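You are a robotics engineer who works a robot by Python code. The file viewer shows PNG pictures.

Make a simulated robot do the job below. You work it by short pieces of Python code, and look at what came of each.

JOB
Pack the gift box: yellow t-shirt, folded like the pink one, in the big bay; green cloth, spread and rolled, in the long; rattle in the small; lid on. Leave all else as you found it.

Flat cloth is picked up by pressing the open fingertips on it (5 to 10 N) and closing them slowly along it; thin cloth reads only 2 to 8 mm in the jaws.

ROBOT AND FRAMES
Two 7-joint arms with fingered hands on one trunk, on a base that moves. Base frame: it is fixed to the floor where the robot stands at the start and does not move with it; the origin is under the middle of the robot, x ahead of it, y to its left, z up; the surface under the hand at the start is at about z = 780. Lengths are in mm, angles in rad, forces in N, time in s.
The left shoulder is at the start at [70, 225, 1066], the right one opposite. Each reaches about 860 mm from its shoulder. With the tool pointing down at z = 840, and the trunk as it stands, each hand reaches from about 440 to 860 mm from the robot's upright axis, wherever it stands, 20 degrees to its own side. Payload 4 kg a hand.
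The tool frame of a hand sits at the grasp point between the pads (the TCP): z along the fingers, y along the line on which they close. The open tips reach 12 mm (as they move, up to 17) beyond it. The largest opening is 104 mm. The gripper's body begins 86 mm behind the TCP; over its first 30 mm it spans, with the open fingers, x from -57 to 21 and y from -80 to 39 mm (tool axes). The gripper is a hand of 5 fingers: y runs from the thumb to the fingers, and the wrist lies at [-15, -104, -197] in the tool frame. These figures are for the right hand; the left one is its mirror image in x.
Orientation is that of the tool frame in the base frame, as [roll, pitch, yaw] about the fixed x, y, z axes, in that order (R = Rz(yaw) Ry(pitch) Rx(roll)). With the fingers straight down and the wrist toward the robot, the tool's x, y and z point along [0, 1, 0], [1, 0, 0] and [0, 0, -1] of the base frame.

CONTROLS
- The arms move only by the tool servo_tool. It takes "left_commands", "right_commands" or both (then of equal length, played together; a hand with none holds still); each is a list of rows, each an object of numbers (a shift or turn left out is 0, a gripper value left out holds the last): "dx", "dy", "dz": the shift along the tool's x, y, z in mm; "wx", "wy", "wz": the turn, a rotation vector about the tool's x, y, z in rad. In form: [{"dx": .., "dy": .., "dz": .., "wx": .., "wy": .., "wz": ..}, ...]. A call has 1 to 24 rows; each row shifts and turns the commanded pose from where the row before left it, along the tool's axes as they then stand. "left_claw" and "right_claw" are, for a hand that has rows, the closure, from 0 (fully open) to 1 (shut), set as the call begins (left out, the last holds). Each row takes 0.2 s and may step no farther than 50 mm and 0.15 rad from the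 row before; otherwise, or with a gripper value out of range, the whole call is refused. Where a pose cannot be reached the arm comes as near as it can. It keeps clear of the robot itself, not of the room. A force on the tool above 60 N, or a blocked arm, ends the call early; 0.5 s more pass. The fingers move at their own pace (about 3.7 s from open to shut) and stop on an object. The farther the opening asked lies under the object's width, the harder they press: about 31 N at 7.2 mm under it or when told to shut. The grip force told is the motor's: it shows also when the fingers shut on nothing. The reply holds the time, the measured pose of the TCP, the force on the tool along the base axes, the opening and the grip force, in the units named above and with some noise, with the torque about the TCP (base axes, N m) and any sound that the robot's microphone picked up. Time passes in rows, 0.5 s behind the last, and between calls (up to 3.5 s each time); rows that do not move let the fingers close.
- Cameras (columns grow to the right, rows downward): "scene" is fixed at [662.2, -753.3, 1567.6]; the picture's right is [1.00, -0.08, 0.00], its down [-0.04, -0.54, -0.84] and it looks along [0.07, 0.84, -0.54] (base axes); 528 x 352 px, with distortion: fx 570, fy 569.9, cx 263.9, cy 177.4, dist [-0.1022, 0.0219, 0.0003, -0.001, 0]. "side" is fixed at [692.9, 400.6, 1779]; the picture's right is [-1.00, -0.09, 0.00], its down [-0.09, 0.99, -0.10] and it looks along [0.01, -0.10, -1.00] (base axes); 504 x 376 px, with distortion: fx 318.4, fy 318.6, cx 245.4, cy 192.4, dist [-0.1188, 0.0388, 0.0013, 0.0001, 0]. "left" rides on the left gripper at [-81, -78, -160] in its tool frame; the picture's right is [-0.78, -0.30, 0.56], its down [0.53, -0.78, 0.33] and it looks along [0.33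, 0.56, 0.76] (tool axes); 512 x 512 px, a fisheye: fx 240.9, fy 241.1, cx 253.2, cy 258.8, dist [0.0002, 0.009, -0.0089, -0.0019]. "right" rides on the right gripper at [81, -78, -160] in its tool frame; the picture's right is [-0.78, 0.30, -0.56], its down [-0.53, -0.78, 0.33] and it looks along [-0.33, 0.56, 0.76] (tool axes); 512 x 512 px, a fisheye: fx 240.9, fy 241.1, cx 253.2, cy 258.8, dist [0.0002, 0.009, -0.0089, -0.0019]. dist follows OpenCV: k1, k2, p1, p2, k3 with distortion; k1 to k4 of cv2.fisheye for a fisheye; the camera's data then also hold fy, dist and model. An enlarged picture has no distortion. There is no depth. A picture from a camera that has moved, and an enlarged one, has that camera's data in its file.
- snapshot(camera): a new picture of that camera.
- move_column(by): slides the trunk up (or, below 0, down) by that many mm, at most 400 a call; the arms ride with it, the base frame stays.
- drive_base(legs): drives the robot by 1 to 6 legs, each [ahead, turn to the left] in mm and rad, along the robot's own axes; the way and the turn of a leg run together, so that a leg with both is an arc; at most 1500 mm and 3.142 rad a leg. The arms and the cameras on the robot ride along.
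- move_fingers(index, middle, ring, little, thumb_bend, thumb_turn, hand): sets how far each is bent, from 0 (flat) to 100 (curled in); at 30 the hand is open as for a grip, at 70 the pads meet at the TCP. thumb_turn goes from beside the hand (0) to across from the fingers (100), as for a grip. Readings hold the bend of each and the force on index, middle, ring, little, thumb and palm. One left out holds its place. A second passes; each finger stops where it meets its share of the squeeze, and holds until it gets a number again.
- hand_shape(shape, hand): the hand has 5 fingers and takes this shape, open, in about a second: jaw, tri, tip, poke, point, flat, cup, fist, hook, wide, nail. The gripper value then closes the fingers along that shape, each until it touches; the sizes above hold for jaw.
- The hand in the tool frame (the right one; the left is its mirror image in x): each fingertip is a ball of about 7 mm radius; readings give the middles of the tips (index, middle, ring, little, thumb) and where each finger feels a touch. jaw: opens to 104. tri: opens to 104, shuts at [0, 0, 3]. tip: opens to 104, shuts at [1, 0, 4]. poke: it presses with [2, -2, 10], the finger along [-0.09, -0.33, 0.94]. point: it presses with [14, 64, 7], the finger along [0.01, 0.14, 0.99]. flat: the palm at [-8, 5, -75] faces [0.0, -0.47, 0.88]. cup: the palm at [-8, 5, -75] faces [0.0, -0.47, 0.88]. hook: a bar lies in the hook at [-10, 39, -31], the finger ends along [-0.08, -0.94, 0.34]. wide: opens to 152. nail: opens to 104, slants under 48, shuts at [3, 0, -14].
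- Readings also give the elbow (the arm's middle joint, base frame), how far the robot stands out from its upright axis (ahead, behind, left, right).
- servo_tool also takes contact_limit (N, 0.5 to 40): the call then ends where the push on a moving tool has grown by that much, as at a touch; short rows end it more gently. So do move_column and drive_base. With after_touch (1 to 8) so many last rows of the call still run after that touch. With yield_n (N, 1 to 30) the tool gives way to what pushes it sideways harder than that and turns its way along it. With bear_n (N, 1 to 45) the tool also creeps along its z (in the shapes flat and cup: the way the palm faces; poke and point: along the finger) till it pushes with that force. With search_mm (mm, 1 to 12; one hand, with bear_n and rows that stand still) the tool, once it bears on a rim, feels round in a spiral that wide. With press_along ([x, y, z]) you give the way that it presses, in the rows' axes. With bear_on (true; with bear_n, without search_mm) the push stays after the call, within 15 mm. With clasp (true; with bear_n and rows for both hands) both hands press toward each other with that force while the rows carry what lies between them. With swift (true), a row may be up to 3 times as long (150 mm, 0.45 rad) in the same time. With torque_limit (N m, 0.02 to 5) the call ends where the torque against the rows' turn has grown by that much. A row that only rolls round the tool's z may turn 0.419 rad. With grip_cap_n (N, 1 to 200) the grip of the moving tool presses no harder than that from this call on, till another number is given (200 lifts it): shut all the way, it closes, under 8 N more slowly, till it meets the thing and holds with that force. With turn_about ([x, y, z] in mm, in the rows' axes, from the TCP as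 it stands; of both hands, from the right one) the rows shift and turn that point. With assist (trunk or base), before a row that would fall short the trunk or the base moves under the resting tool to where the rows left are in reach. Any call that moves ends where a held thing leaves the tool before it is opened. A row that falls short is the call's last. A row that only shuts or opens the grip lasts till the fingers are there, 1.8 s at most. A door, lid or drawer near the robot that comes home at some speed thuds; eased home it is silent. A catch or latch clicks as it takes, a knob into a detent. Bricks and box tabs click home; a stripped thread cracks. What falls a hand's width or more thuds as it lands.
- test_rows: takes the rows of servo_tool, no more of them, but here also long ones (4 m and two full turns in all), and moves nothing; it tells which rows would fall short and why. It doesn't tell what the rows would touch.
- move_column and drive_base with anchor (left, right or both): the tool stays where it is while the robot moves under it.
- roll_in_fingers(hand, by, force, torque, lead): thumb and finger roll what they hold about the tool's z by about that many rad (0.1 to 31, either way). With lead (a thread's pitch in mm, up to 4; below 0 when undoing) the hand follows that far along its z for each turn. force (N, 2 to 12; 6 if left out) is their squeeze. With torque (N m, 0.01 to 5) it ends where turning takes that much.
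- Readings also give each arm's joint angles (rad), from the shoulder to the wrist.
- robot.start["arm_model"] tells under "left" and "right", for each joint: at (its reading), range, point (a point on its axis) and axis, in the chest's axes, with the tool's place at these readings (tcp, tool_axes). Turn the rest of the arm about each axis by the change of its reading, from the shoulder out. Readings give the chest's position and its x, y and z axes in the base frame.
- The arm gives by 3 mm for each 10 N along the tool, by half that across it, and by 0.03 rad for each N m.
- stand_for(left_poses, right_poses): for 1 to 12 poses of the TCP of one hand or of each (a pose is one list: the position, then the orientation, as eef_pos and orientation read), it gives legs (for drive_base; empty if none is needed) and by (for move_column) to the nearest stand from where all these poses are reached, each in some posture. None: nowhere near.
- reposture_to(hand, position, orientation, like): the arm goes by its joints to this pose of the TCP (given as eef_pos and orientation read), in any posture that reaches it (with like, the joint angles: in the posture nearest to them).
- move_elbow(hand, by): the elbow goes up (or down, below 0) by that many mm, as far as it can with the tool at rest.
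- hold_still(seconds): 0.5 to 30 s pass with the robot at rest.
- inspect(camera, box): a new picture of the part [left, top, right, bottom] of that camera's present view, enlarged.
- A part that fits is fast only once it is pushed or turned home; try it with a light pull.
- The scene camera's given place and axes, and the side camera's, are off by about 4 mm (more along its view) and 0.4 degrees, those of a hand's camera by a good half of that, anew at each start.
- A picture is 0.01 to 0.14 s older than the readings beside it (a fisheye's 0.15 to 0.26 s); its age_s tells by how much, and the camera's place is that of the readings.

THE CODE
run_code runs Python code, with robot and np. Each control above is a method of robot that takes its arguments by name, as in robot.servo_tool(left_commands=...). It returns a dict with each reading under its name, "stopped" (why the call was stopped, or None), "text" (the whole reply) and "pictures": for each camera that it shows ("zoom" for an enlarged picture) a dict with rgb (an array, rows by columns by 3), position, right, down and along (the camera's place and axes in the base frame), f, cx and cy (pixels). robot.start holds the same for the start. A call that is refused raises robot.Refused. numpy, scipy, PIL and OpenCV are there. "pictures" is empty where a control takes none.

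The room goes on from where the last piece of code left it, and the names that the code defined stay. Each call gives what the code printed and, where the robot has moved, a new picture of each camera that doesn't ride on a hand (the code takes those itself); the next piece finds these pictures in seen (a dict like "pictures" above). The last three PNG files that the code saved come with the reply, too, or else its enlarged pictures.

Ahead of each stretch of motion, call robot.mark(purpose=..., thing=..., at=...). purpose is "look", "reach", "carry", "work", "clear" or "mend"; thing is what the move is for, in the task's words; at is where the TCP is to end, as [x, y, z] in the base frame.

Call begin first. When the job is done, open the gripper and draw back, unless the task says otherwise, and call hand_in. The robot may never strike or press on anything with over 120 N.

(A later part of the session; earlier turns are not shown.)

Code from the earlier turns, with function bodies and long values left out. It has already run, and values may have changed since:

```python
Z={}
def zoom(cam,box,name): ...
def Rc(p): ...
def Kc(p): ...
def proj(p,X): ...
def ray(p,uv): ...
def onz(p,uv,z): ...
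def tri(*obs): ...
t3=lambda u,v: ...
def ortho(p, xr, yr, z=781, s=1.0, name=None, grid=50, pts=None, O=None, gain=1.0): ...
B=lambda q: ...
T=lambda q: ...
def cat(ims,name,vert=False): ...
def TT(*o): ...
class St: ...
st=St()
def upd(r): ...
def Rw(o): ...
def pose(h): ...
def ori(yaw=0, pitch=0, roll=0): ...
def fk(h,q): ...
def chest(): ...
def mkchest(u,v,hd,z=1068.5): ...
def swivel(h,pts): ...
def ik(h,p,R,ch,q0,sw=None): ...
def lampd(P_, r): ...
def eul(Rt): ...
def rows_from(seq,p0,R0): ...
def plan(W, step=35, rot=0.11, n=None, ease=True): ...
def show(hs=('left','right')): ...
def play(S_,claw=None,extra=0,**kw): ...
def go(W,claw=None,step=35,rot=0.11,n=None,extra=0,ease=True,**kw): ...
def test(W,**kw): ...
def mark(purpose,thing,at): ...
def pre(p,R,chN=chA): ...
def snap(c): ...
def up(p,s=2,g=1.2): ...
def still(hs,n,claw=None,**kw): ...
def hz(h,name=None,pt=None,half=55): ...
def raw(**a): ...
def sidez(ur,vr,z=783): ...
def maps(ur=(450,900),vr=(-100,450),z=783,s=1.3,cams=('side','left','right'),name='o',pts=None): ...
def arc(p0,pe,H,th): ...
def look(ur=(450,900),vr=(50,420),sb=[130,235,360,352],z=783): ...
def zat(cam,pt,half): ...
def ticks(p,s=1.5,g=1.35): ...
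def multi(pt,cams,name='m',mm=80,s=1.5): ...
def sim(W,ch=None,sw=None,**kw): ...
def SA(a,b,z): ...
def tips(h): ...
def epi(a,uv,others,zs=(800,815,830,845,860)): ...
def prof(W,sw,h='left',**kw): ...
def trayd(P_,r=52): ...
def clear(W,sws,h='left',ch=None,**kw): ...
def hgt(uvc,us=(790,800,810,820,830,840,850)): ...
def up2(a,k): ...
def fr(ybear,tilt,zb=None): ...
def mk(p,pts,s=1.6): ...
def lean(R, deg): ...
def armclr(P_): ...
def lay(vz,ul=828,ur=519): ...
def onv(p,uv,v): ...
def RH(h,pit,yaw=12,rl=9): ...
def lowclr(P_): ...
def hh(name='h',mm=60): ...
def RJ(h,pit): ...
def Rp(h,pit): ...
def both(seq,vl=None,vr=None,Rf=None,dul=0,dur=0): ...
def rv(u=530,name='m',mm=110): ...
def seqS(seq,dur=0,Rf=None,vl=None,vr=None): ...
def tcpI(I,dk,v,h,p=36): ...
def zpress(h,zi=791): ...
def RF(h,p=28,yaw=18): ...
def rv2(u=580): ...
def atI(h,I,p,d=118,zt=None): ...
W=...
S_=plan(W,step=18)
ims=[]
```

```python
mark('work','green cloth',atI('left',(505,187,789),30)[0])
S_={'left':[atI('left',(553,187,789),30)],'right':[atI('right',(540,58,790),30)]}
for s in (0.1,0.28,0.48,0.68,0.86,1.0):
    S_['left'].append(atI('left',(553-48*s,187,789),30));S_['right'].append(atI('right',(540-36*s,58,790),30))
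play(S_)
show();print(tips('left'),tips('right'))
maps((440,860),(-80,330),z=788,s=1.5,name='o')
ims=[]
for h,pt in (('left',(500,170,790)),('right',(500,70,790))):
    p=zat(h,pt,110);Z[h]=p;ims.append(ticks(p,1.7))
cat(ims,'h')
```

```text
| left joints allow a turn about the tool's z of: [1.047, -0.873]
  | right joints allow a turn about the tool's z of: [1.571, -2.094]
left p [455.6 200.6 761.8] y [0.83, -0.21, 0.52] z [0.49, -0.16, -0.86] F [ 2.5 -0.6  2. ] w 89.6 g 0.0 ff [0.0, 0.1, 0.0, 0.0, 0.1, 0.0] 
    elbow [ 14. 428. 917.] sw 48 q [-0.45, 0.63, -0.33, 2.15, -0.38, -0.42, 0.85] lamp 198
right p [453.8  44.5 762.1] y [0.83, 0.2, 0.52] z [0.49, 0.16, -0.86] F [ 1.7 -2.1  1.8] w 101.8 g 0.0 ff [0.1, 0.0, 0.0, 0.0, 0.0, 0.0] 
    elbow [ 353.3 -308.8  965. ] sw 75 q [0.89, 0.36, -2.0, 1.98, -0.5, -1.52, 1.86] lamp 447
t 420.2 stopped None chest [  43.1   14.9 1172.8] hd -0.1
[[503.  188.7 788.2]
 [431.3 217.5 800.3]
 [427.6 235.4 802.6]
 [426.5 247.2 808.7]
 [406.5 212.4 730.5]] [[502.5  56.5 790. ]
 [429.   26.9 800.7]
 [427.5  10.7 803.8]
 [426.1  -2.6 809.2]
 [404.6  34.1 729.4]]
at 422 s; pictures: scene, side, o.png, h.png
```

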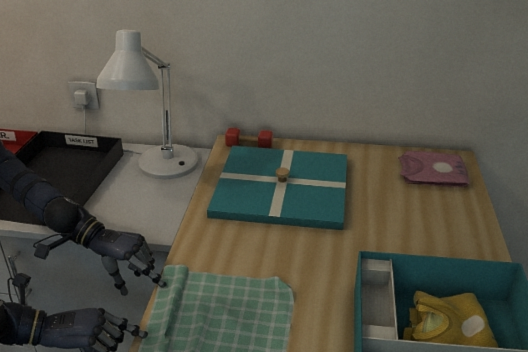

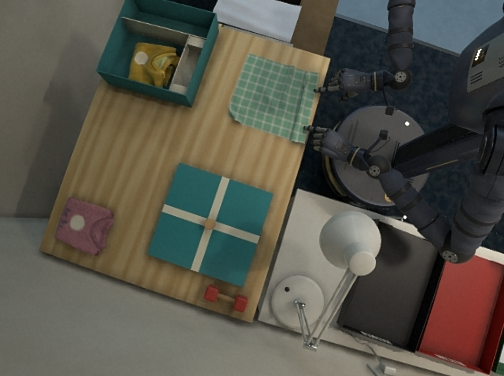

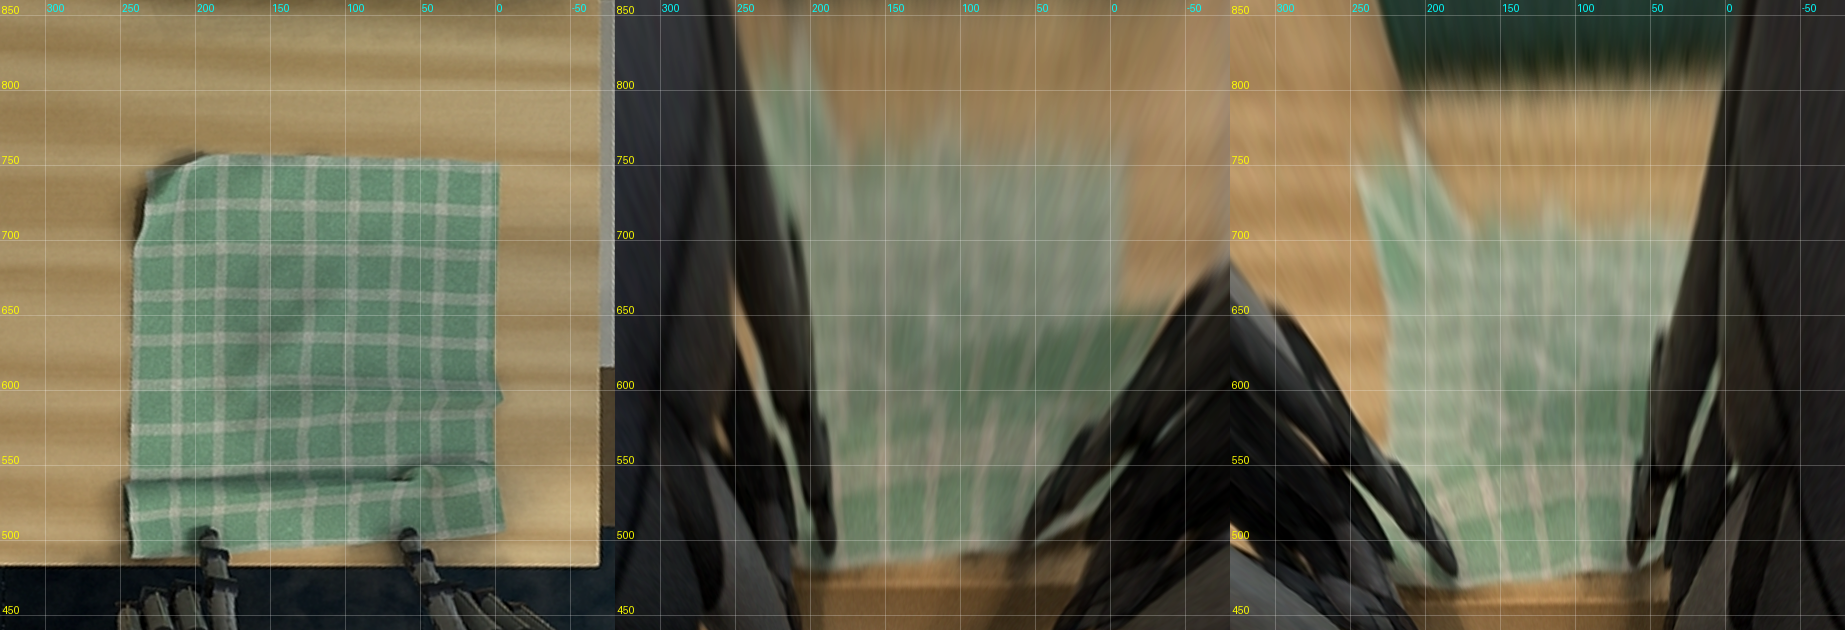

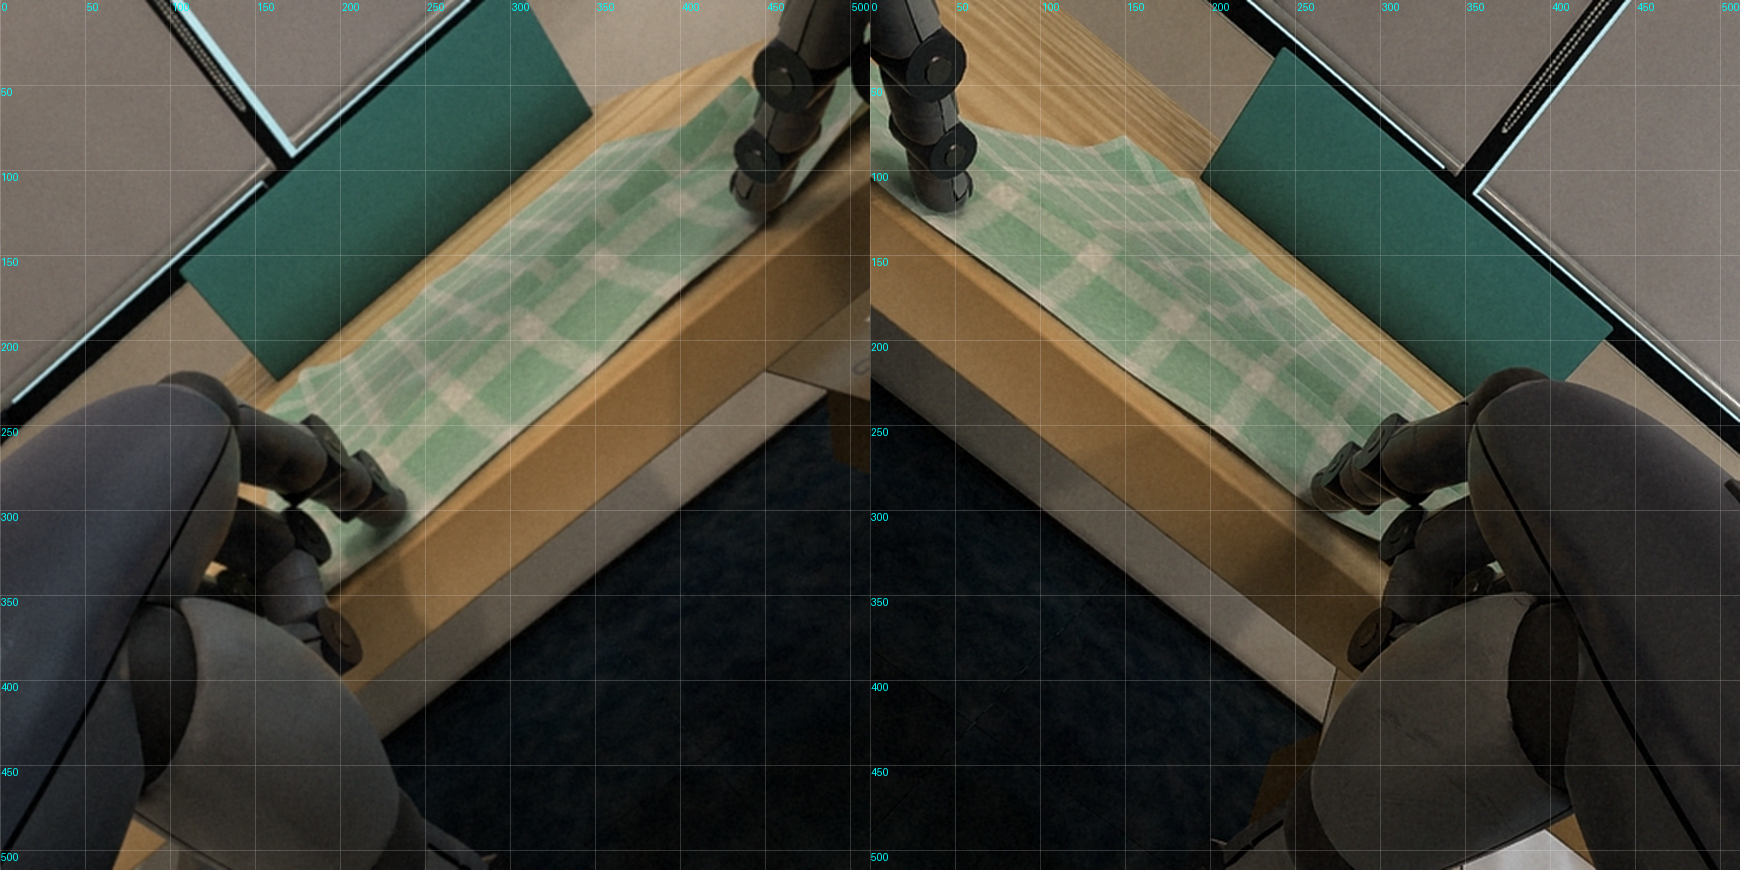

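```python
def rowsI(h,I,ps,ds): return [atI(h,i,p,d) for i,p,d in zip(I,ps,ds)]
ds=[115,109,104,98,92,87,81,76,72,72,72]
ps=[30,30.5,31.5,32.5,33.5,34.5,35.3,36,36,36,36]
zs=[796,804,808,809,809,807,804,800,795,790,787]
fr=[0,.1,.3,.5,.7,.85,.95,1,1,1,1]
S_={'left':rowsI('left',[(503+11*f,187,z) for f,z in zip(fr,zs)],ps,ds),'right':rowsI('right',[(502.5+19*f,58,z) for f,z in zip(fr,zs)],ps,ds)}
mark('reach','green cloth',S_['left'][-1][0])
play(S_,claw={'left':0.44,'right':0.44},extra=2)
show()
for h in ('left','right'):
    p,R=pose(h);print(h,tips(h)[[0,1,4]].tolist(),np.round((tips(h)-p)@R,1)[[0,4]].tolist())
ims=[]
for h,pt in (('left',(500,170,790)),('right',(500,70,790))):
    p=zat(h,pt,110);Z[h]=p;ims.append(ticks(p,1.7))
cat(ims,'h')
```

```text
| left joints allow a turn about the tool's z of: [1.92, -0.698]
  | right joints allow a turn about the tool's z of: [1.745, -2.094]
left p [483.3 195.2 769.6] y [0.77, -0.21, 0.6] z [0.58, -0.16, -0.8] F [0.2 0.1 6.1] w 62.7 g 0.1 ff [0.0, 0.1, 0.1, 0.0, 0.0, 0.0] 
    elbow [ 17.4 402.2 899. ] sw 41 q [-0.41, 0.53, -0.3, 2.08, -0.45, -0.31, 0.83] lamp 209
right p [491.4  49.5 769. ] y [0.77, 0.2, 0.61] z [0.59, 0.16, -0.79] F [ 1.1 -2.4  5.1] w 60.0 g 0.1 ff [0.0, 0.0, 0.1, 0.0, 0.1, 0.0] 
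    elbow [ 360.6 -300.1  971. ] sw 79 q [0.92, 0.33, -2.0, 1.87, -0.57, -1.48, 1.89] lamp 444
t 425.7 stopped None chest [  42.2   14.7 1173.1] hd -0.1
left [[515.4202993215503, 186.44610221052997, 789.4763752182562], [455.1022964242874, 212.33671301424357, 805.2429474106009], [455.6913892666608, 201.83567857529806, 744.2056535212488]] [[-0.1, 38.5, 4.2], [-0.7, -38.0, 3.1]]
right [[522.2523632488458, 57.22508759237827, 788.273137122506], [462.336490394564, 31.92957853738438, 804.4927364319299], [465.3619302009802, 42.85551262879714, 744.0016571044137]] [[-0.4, 37.0, 4.1], [0.2, -36.5, 3.5]]
at 426 s; pictures: scene, side, h.png
```

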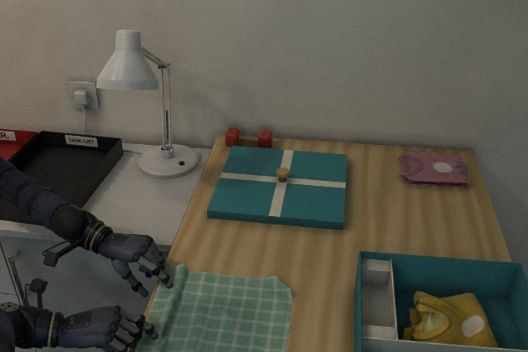

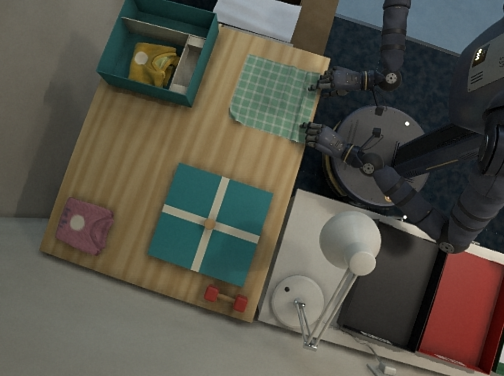

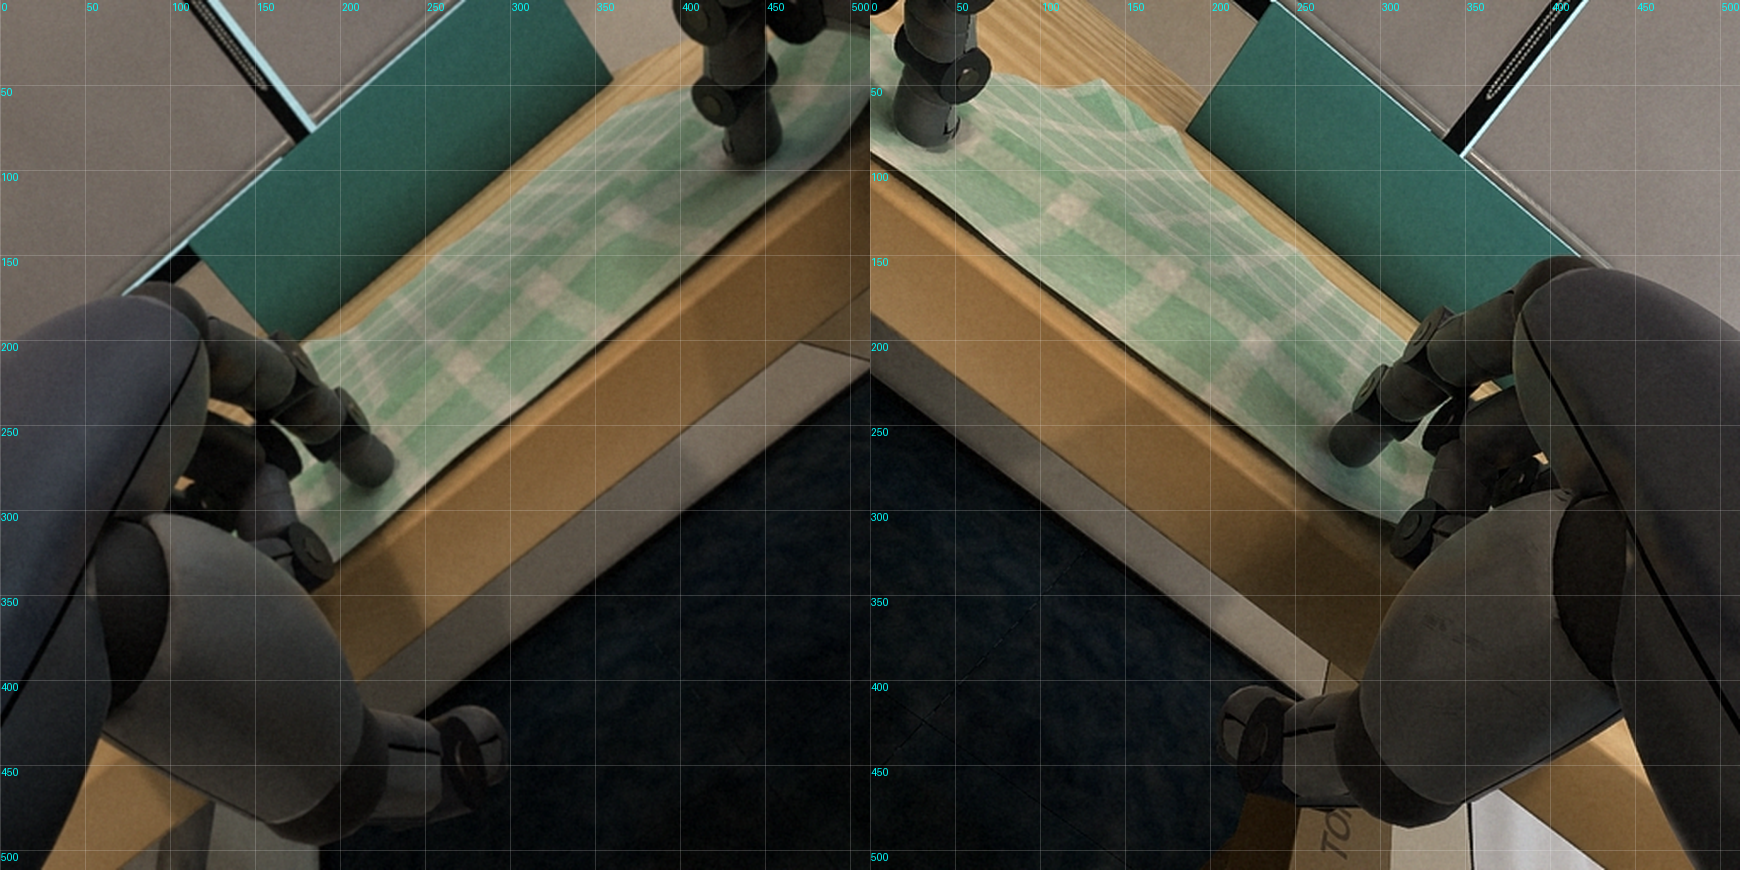

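```python
d72=[66.4,60.8,55.2,49.6,44,38.4,32.8,27.2,21.6,17,16]
uL=[512,510,507,504,501,497.5,494,490,486,483,482]
uR=[519,516,512,507.5,503,499,494.5,490,486,483,482]
zL=[787.5]*7+[787.7,788,788.5,789];zR=[787]*7+[787.3,787.7,788.3,789]
S_={'left':[atI('left',(u,187,z),36,d,4.0) for u,z,d in zip(uL,zL,d72)],'right':[atI('right',(u,58,z),36,d,4.0) for u,z,d in zip(uR,zR,d72)]}
mark('work','green cloth',S_['left'][-1][0])
play(S_,claw={'left':1.0,'right':1.0},extra=2,grip_cap_n=8)
show()
for h in ('left','right'):
    p,R=pose(h);print(h,tips(h)[[0,4]].round(1).tolist(),np.round((tips(h)-p)@R,1)[[0,4]].tolist())
maps((440,860),(-80,330),z=788,s=1.5,name='o',cams=('side',))
ims=[]
for h,pt in (('left',(480,165,785)),('right',(480,80,785))):
    p=zat(h,pt,100);Z[h]=p;ims.append(ticks(p,1.7))
cat(ims,'h')
```

```text
| left joints allow a turn about the tool's z of: [1.047, -0.698]
  | right joints allow a turn about the tool's z of: [1.571, -2.094]
left p [474.5 190.9 784.1] y [0.78, -0.2, 0.6] z [0.58, -0.16, -0.8] F [ 2.   0.4 -0.2] w 46.2 g 0.0 ff [0.0, 0.0, 0.0, 0.1, 0.1, 0.1] 
    elbow [ 11.7 405.1 903. ] sw 40 q [-0.43, 0.55, -0.3, 2.15, -0.44, -0.37, 0.82] lamp 204
right p [474.5  55.3 785.8] y [0.78, 0.21, 0.59] z [0.57, 0.15, -0.8] F [ 1.7 -2.4  0.3] w 30.6 g 0.1 ff [0.1, 0.1, 0.0, 0.0, 0.0, 0.1] 
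    elbow [ 362.9 -296.5  972. ] sw 76 q [0.93, 0.32, -2.0, 1.95, -0.54, -1.55, 1.83] lamp 432
t 428.8 stopped None chest [  43.2   15.  1173.1] hd -0.1
left [[513.7, 181.0, 808.4], [466.5, 193.3, 774.0]] [[0.2, 46.9, 4.7], [0.4, -12.8, 3.1]]
right [[505.1, 62.8, 803.9], [469.8, 54.4, 778.2]] [[-0.7, 36.1, 4.1], [0.4, -8.4, 3.3]]
at 430 s; pictures: scene, side, o.png, h.png
```

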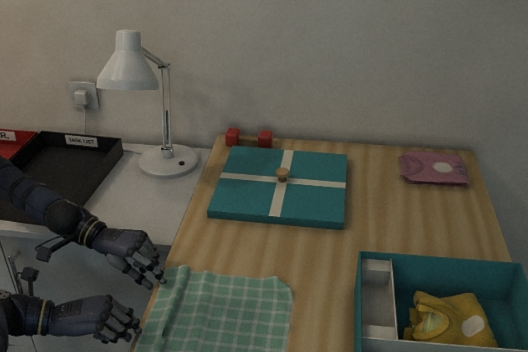

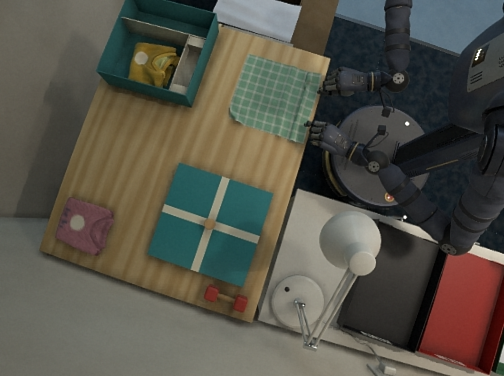

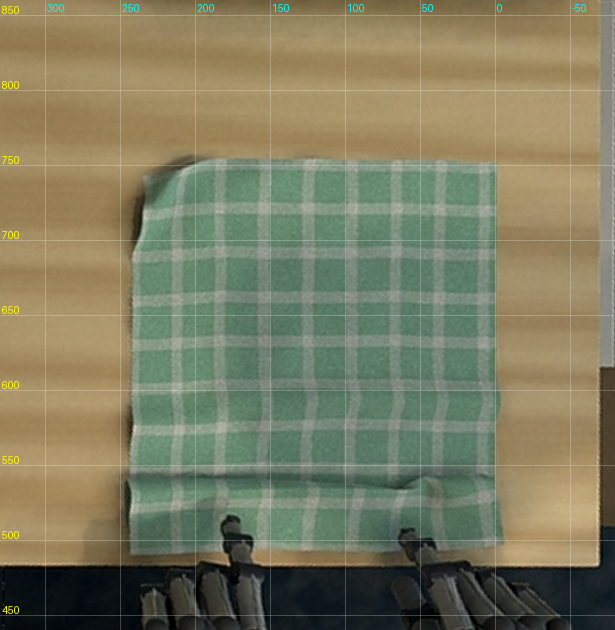

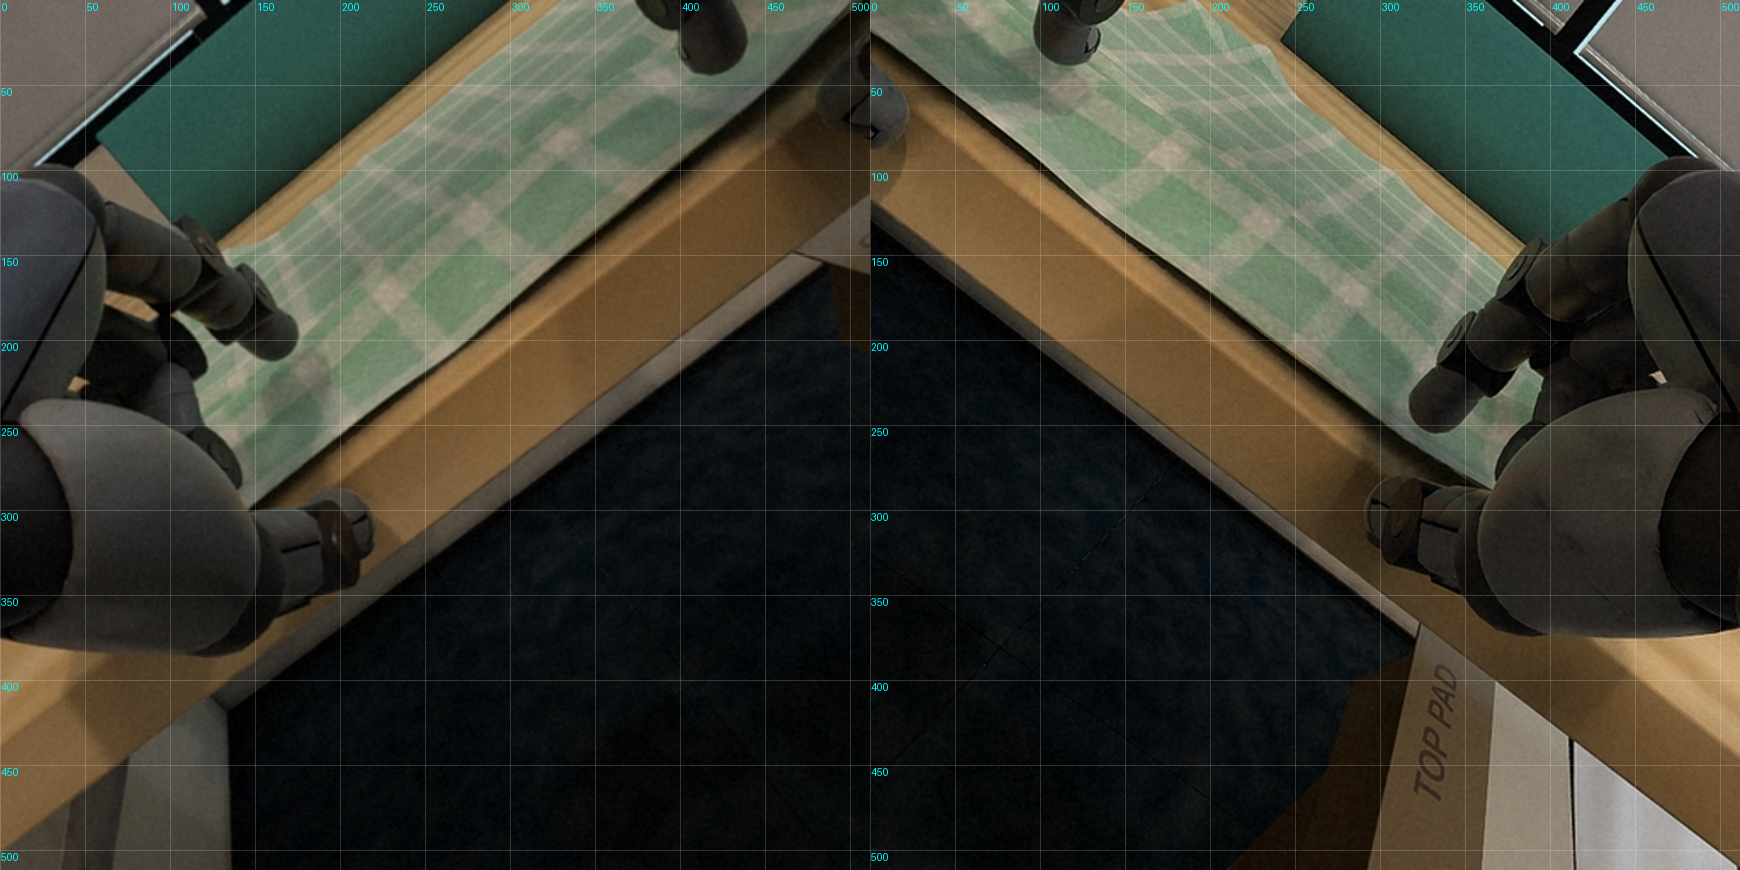

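```python
upd(robot.hold_still(seconds=0.5))
print(st.r['text'])
for h in ('left','right'):
    p,R=pose(h);print(h,tips(h)[[0,4]].round(1).tolist(),np.round((tips(h)-p)@R,1)[[0,4]].tolist())
ims=[]
for h,pt in (('left',(480,165,785)),('right',(480,80,785))):
    p=zat(h,pt,100);Z[h]=p;ims.append(ticks(p,1.7))
cat(ims,'h')
```

```text
time_s: 432.2
left_eef_pos: [503.7, 88.7, 784.9]
left_orientation: [2.499, 0.006, 1.108]
left_ft_force: [1.8, 0.0, 1.1]
left_mean force: [2.09, -0.06, 0.57]
left_wrist_torque: [0.21, 0.02, -0.41]
left_gripper_width: 0.0
left_grip_force: 6.1
left_shape: tip
left_bend: [67.0, 93.0, 95.0, 96.0, 70.0, 100.0]
left_finger forces: [1.3, 0.1, 0.0, 0.0, 0.0, 0.0]
left_fingertips: [[-0.8, 8.0, 4.0], [9.1, -3.8, -47.6], [24.5, -6.9, -54.8], [36.5, -8.9, -62.1], [-0.1, -5.1, 3.1]]
left_touch: [[-0.8, 5.6, 7.7], -, -, -, -]
left_joint angles: [-0.431, 0.545, -0.304, 2.154, -0.44, -0.372, 0.817]
left_elbow: [95.0, 394.0, 903.0]
right_eef_pos: [475.6, -43.8, 785.8]
right_orientation: [2.504, 0.004, 1.624]
right_ft_force: [1.1, -2.7, 0.4]
right_mean force: [1.17, -2.63, 0.39]
right_wrist_torque: [0.13, 0.05, 0.21]
right_gripper_width: 0.0
right_grip_force: 3.5
right_shape: tip
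right_bend: [68.0, 97.0, 98.0, 99.0, 70.0, 100.0]
right_finger forces: [0.0, 0.1, 0.1, 0.1, 0.0, 0.1]
right_fingertips: [[1.8, 7.0, 4.9], [-8.8, -3.7, -52.5], [-25.2, -5.7, -60.0], [-36.7, -6.8, -66.0], [-0.1, -4.9, 3.4]]
right_joint angles: [0.927, 0.318, -1.997, 1.953, -0.539, -1.552, 1.827]
right_elbow: [294.0, -365.0, 972.0]
trunk travel left (down, up): [-665.0, 275.0]
robot x, y, heading: [45.4, 8.7, -0.208]
stands out: [460.0, 270.0, 470.0, 380.0]
chest position: [45.2, 5.7, 1173.1]
chest axes: [[0.9782, -0.2076, 0.0001], [0.2076, 0.9782, 0.0], [-0.0001, 0.0, 1.0]]
left [[482.9, 187.7, 786.5], [472.4, 191.1, 779.4]] [[-0.8, 8.0, 4.0], [-0.1, -5.1, 3.1]]
right [[482.2, 59.2, 786.0], [472.6, 54.6, 780.2]] [[1.8, 7.0, 4.9], [-0.1, -4.9, 3.4]]
at 432 s; pictures: scene, side, h.png
```

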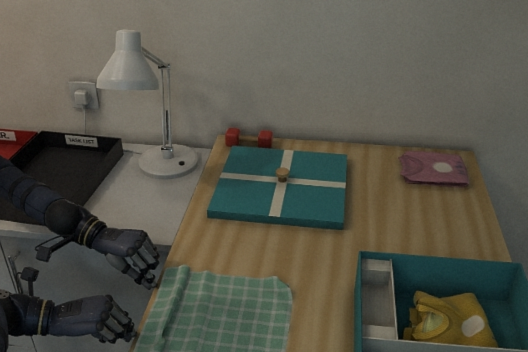

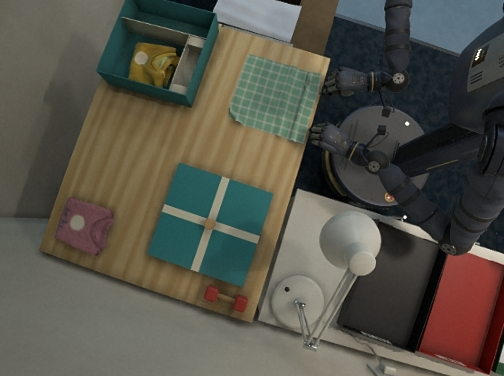

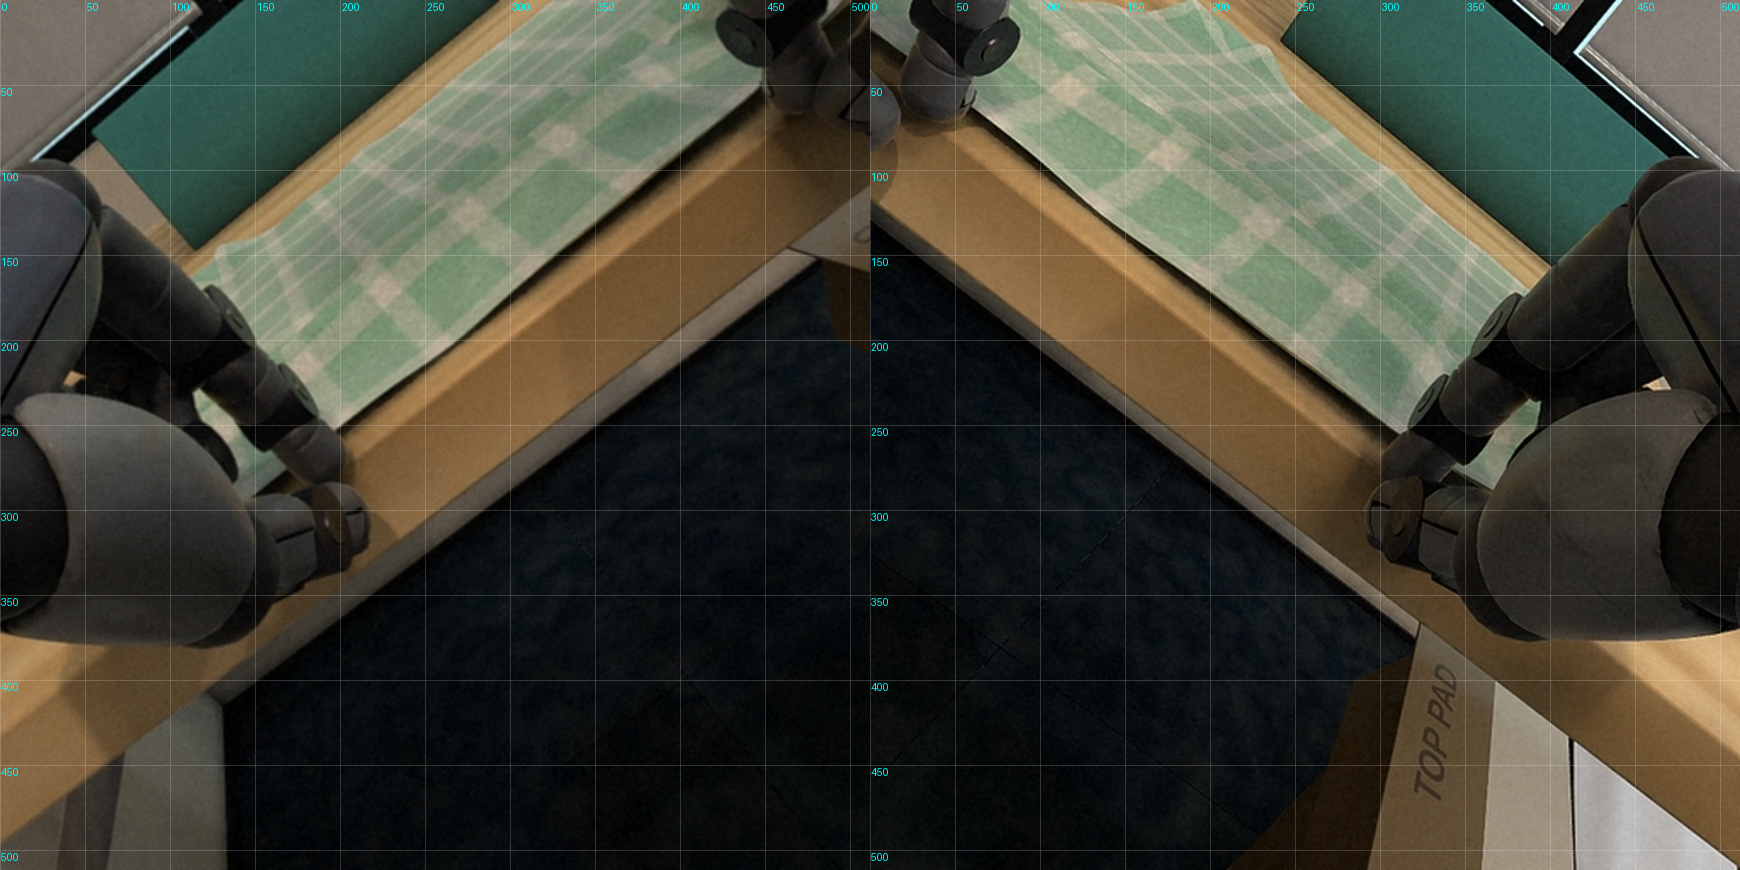

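```python
mark('reach','green cloth',(505,188,786))
upd(robot.move_fingers(thumb_bend=36,hand='left'));upd(robot.move_fingers(thumb_bend=36,hand='right'))
def ftool(h):
    p,R=pose(h);return (tips(h)-p)@R
for h in ('left','right'): print(h,ftool(h)[[0,4]].round(1).tolist(),st.r[h+'_bend'],st.r[h+'_shape'])
```

```text
left [[-1.9, 1.8, 2.3], [7.1, -51.1, 3.4]] [72.0, 95.0, 97.0, 98.0, 37.0, 100.0] fingers
right [[2.3, 2.1, 2.5], [-3.7, -36.5, 4.8]] [71.0, 97.0, 98.0, 99.0, 34.0, 100.0] fingers
at 435 s; pictures: scene, side
```

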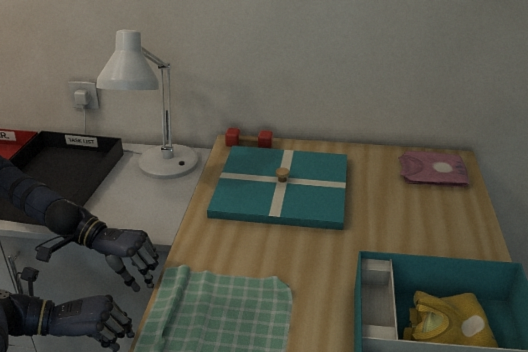

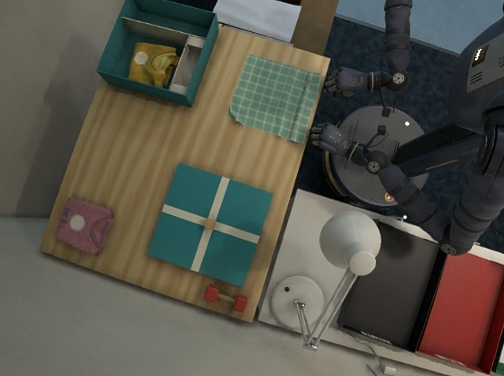

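```python
def atF(h,I,p,off=None):
    R=Rp(h,p); off=ftool(h)[0] if off is None else off
    return (np.array(I,float)-R@off,R)
OF={h:ftool(h)[0] for h in ('left','right')}
seq=[(477,793,35),(484,803,33),(498,806,31),(508,802,30),(511,795,30),(511,790,30),(511,787,30)]
S_={h:[atF(h,(u,v,z),p,OF[h]) for u,z,p in seq] for h,v in (('left',187),('right',58))}
play(S_,extra=2)
show()
for h in ('left','right'): print(h,tips(h)[[0,4]].round(1).tolist(),ftool(h)[[0,4]].round(1).tolist(),st.r[h+'_bend'],st.r[h+'_shape'])
def hz(u=490,mm=100,name='h',z=786):
    ims=[]
    for h,pt in (('left',(u,165,z)),('right',(u,80,z))):
        p=zat(h,pt,mm);Z[h]=p;ims.append(ticks(p,1.7))
    cat(ims,name)
hz()
```

```text
| left joints allow a turn about the tool's z of: [0.873, -1.047]
  | right joints allow a turn about the tool's z of: [1.571, -3.316]
left p [508.4 189.3 789.9] y [0.83, -0.21, 0.52] z [0.49, -0.15, -0.86] F [0.8 0.6 4.3] w 38.2 g 0.1 ff [0.0, 0.0, 0.0, 0.0, 0.0, 0.0] 
    elbow [ 77.3 438.4 908. ] sw 48 q [-0.21, 0.67, -0.44, 2.13, -0.23, -0.56, 0.81] lamp 165
right p [508.2  54.8 789.4] y [0.83, 0.2, 0.52] z [0.5, 0.16, -0.85] F [ 0.2 -2.2  6.6] w 39.4 g 0.0 ff [0.0, 0.0, 0.0, 0.1, 0.0, 0.0] 
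    elbow [ 372.1 -305.9  988. ] sw 79 q [0.98, 0.35, -1.91, 1.93, -0.39, -1.42, 1.81] lamp 422
t 436.9 stopped None chest [  42.5   14.9 1172.7] hd -0.1
left [[510.6, 185.6, 789.4], [469.5, 206.3, 760.4]] [[-3.0, 2.3, 2.1], [7.1, -51.1, 3.4]] [72.0, 95.0, 97.0, 98.0, 37.0, 100.0] fingers
right [[510.6, 57.8, 788.4], [468.9, 38.6, 759.7]] [[2.3, 2.1, 2.5], [-6.4, -51.4, 3.0]] [71.0, 97.0, 98.0, 99.0, 36.0, 100.0] fingers
at 437 s; pictures: scene, side, h.png
```

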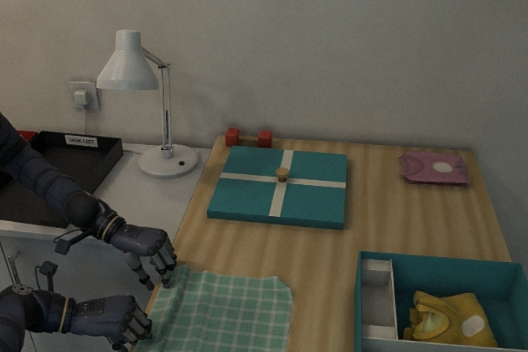

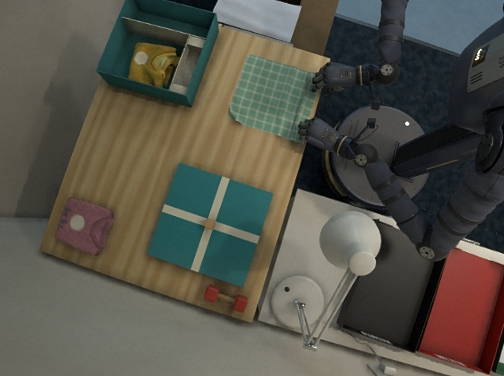

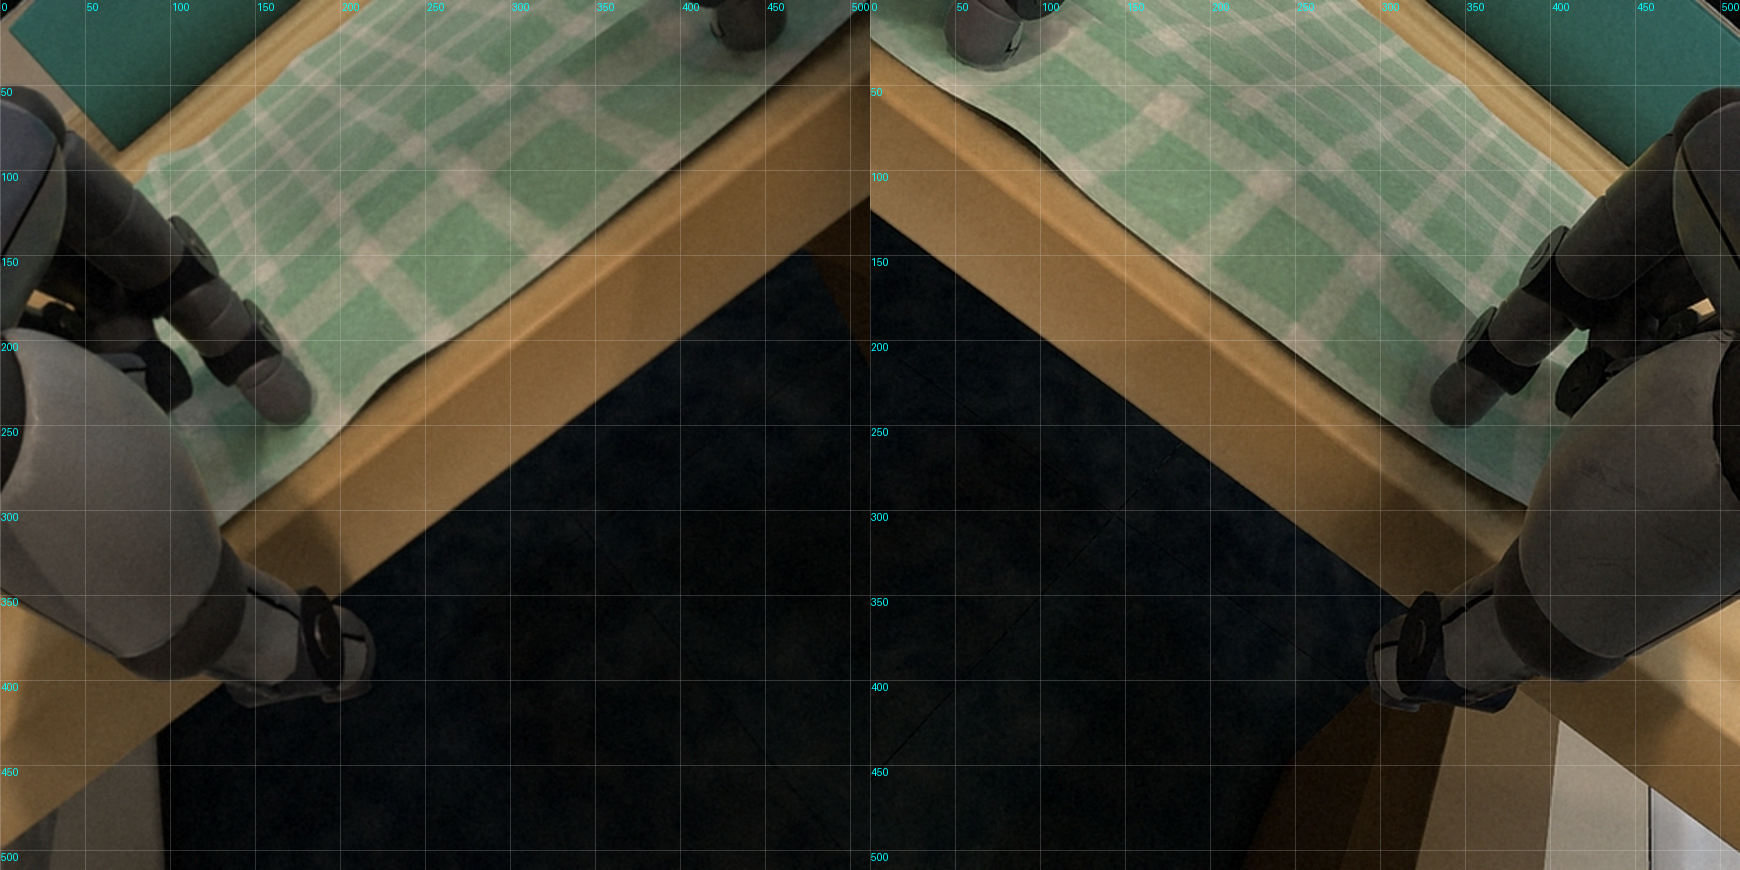

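```python
OF={h:ftool(h)[0] for h in ('left','right')}
I0={h:tips(h)[0] for h in ('left','right')}
fr=[0.12,0.32,0.55,0.77,0.93,1.0]
S_={h:[atF(h,(I0[h][0]+(483.5-I0[h][0])*f,I0[h][1],I0[h][2]-0.7),30+7*f,OF[h]) for f in fr] for h in ('left','right')}
mark('work','green cloth',S_['left'][-1][0])
play(S_)
show()
for h in ('left','right'): print(h,tips(h)[[0,4]].round(1).tolist(),ftool(h)[[0,4]].round(1).tolist(),st.r[h+'_bend'],st.r[h+'_shape'])
maps((440,860),(-80,330),z=788,s=1.5,name='o',cams=('side',))
hz(480)
```

```text
| left joints allow a turn about the tool's z of: [1.047, -0.698]
  | right joints allow a turn about the tool's z of: [1.571, -2.094]
left p [481.8 189.3 788.4] y [0.76, -0.21, 0.61] z [0.59, -0.15, -0.79] F [2.2 0.2 3.7] w 40.3 g 0.0 ff [0.0, 0.0, 0.0, 0.0, 0.0, 0.1] 
    elbow [ 17.8 405.4 901. ] sw 40 q [-0.41, 0.54, -0.31, 2.14, -0.46, -0.36, 0.83] lamp 203
right p [481.5  54.9 788.5] y [0.77, 0.2, 0.61] z [0.59, 0.16, -0.79] F [ 2.4 -0.5  4. ] w 41.4 g 0.1 ff [0.0, 0.1, 0.1, 0.1, 0.0, 0.0] 
    elbow [ 362.4 -298.7  972. ] sw 76 q [0.92, 0.33, -1.98, 1.94, -0.56, -1.53, 1.83] lamp 432
t 438.6 stopped None chest [  43.1   14.9 1173.3] hd -0.1
left [[485.4, 185.9, 789.3], [446.7, 206.1, 754.4]] [[-2.4, 4.0, 2.0], [7.1, -51.1, 3.4]] [71.0, 95.0, 97.0, 98.0, 37.0, 100.0] fingers
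right [[486.6, 57.6, 787.5], [445.5, 38.8, 754.8]] [[1.3, 3.8, 4.2], [-6.4, -51.4, 3.0]] [70.0, 97.0, 98.0, 99.0, 36.0, 100.0] fingers
at 439 s; pictures: scene, side, o.png, h.png
```

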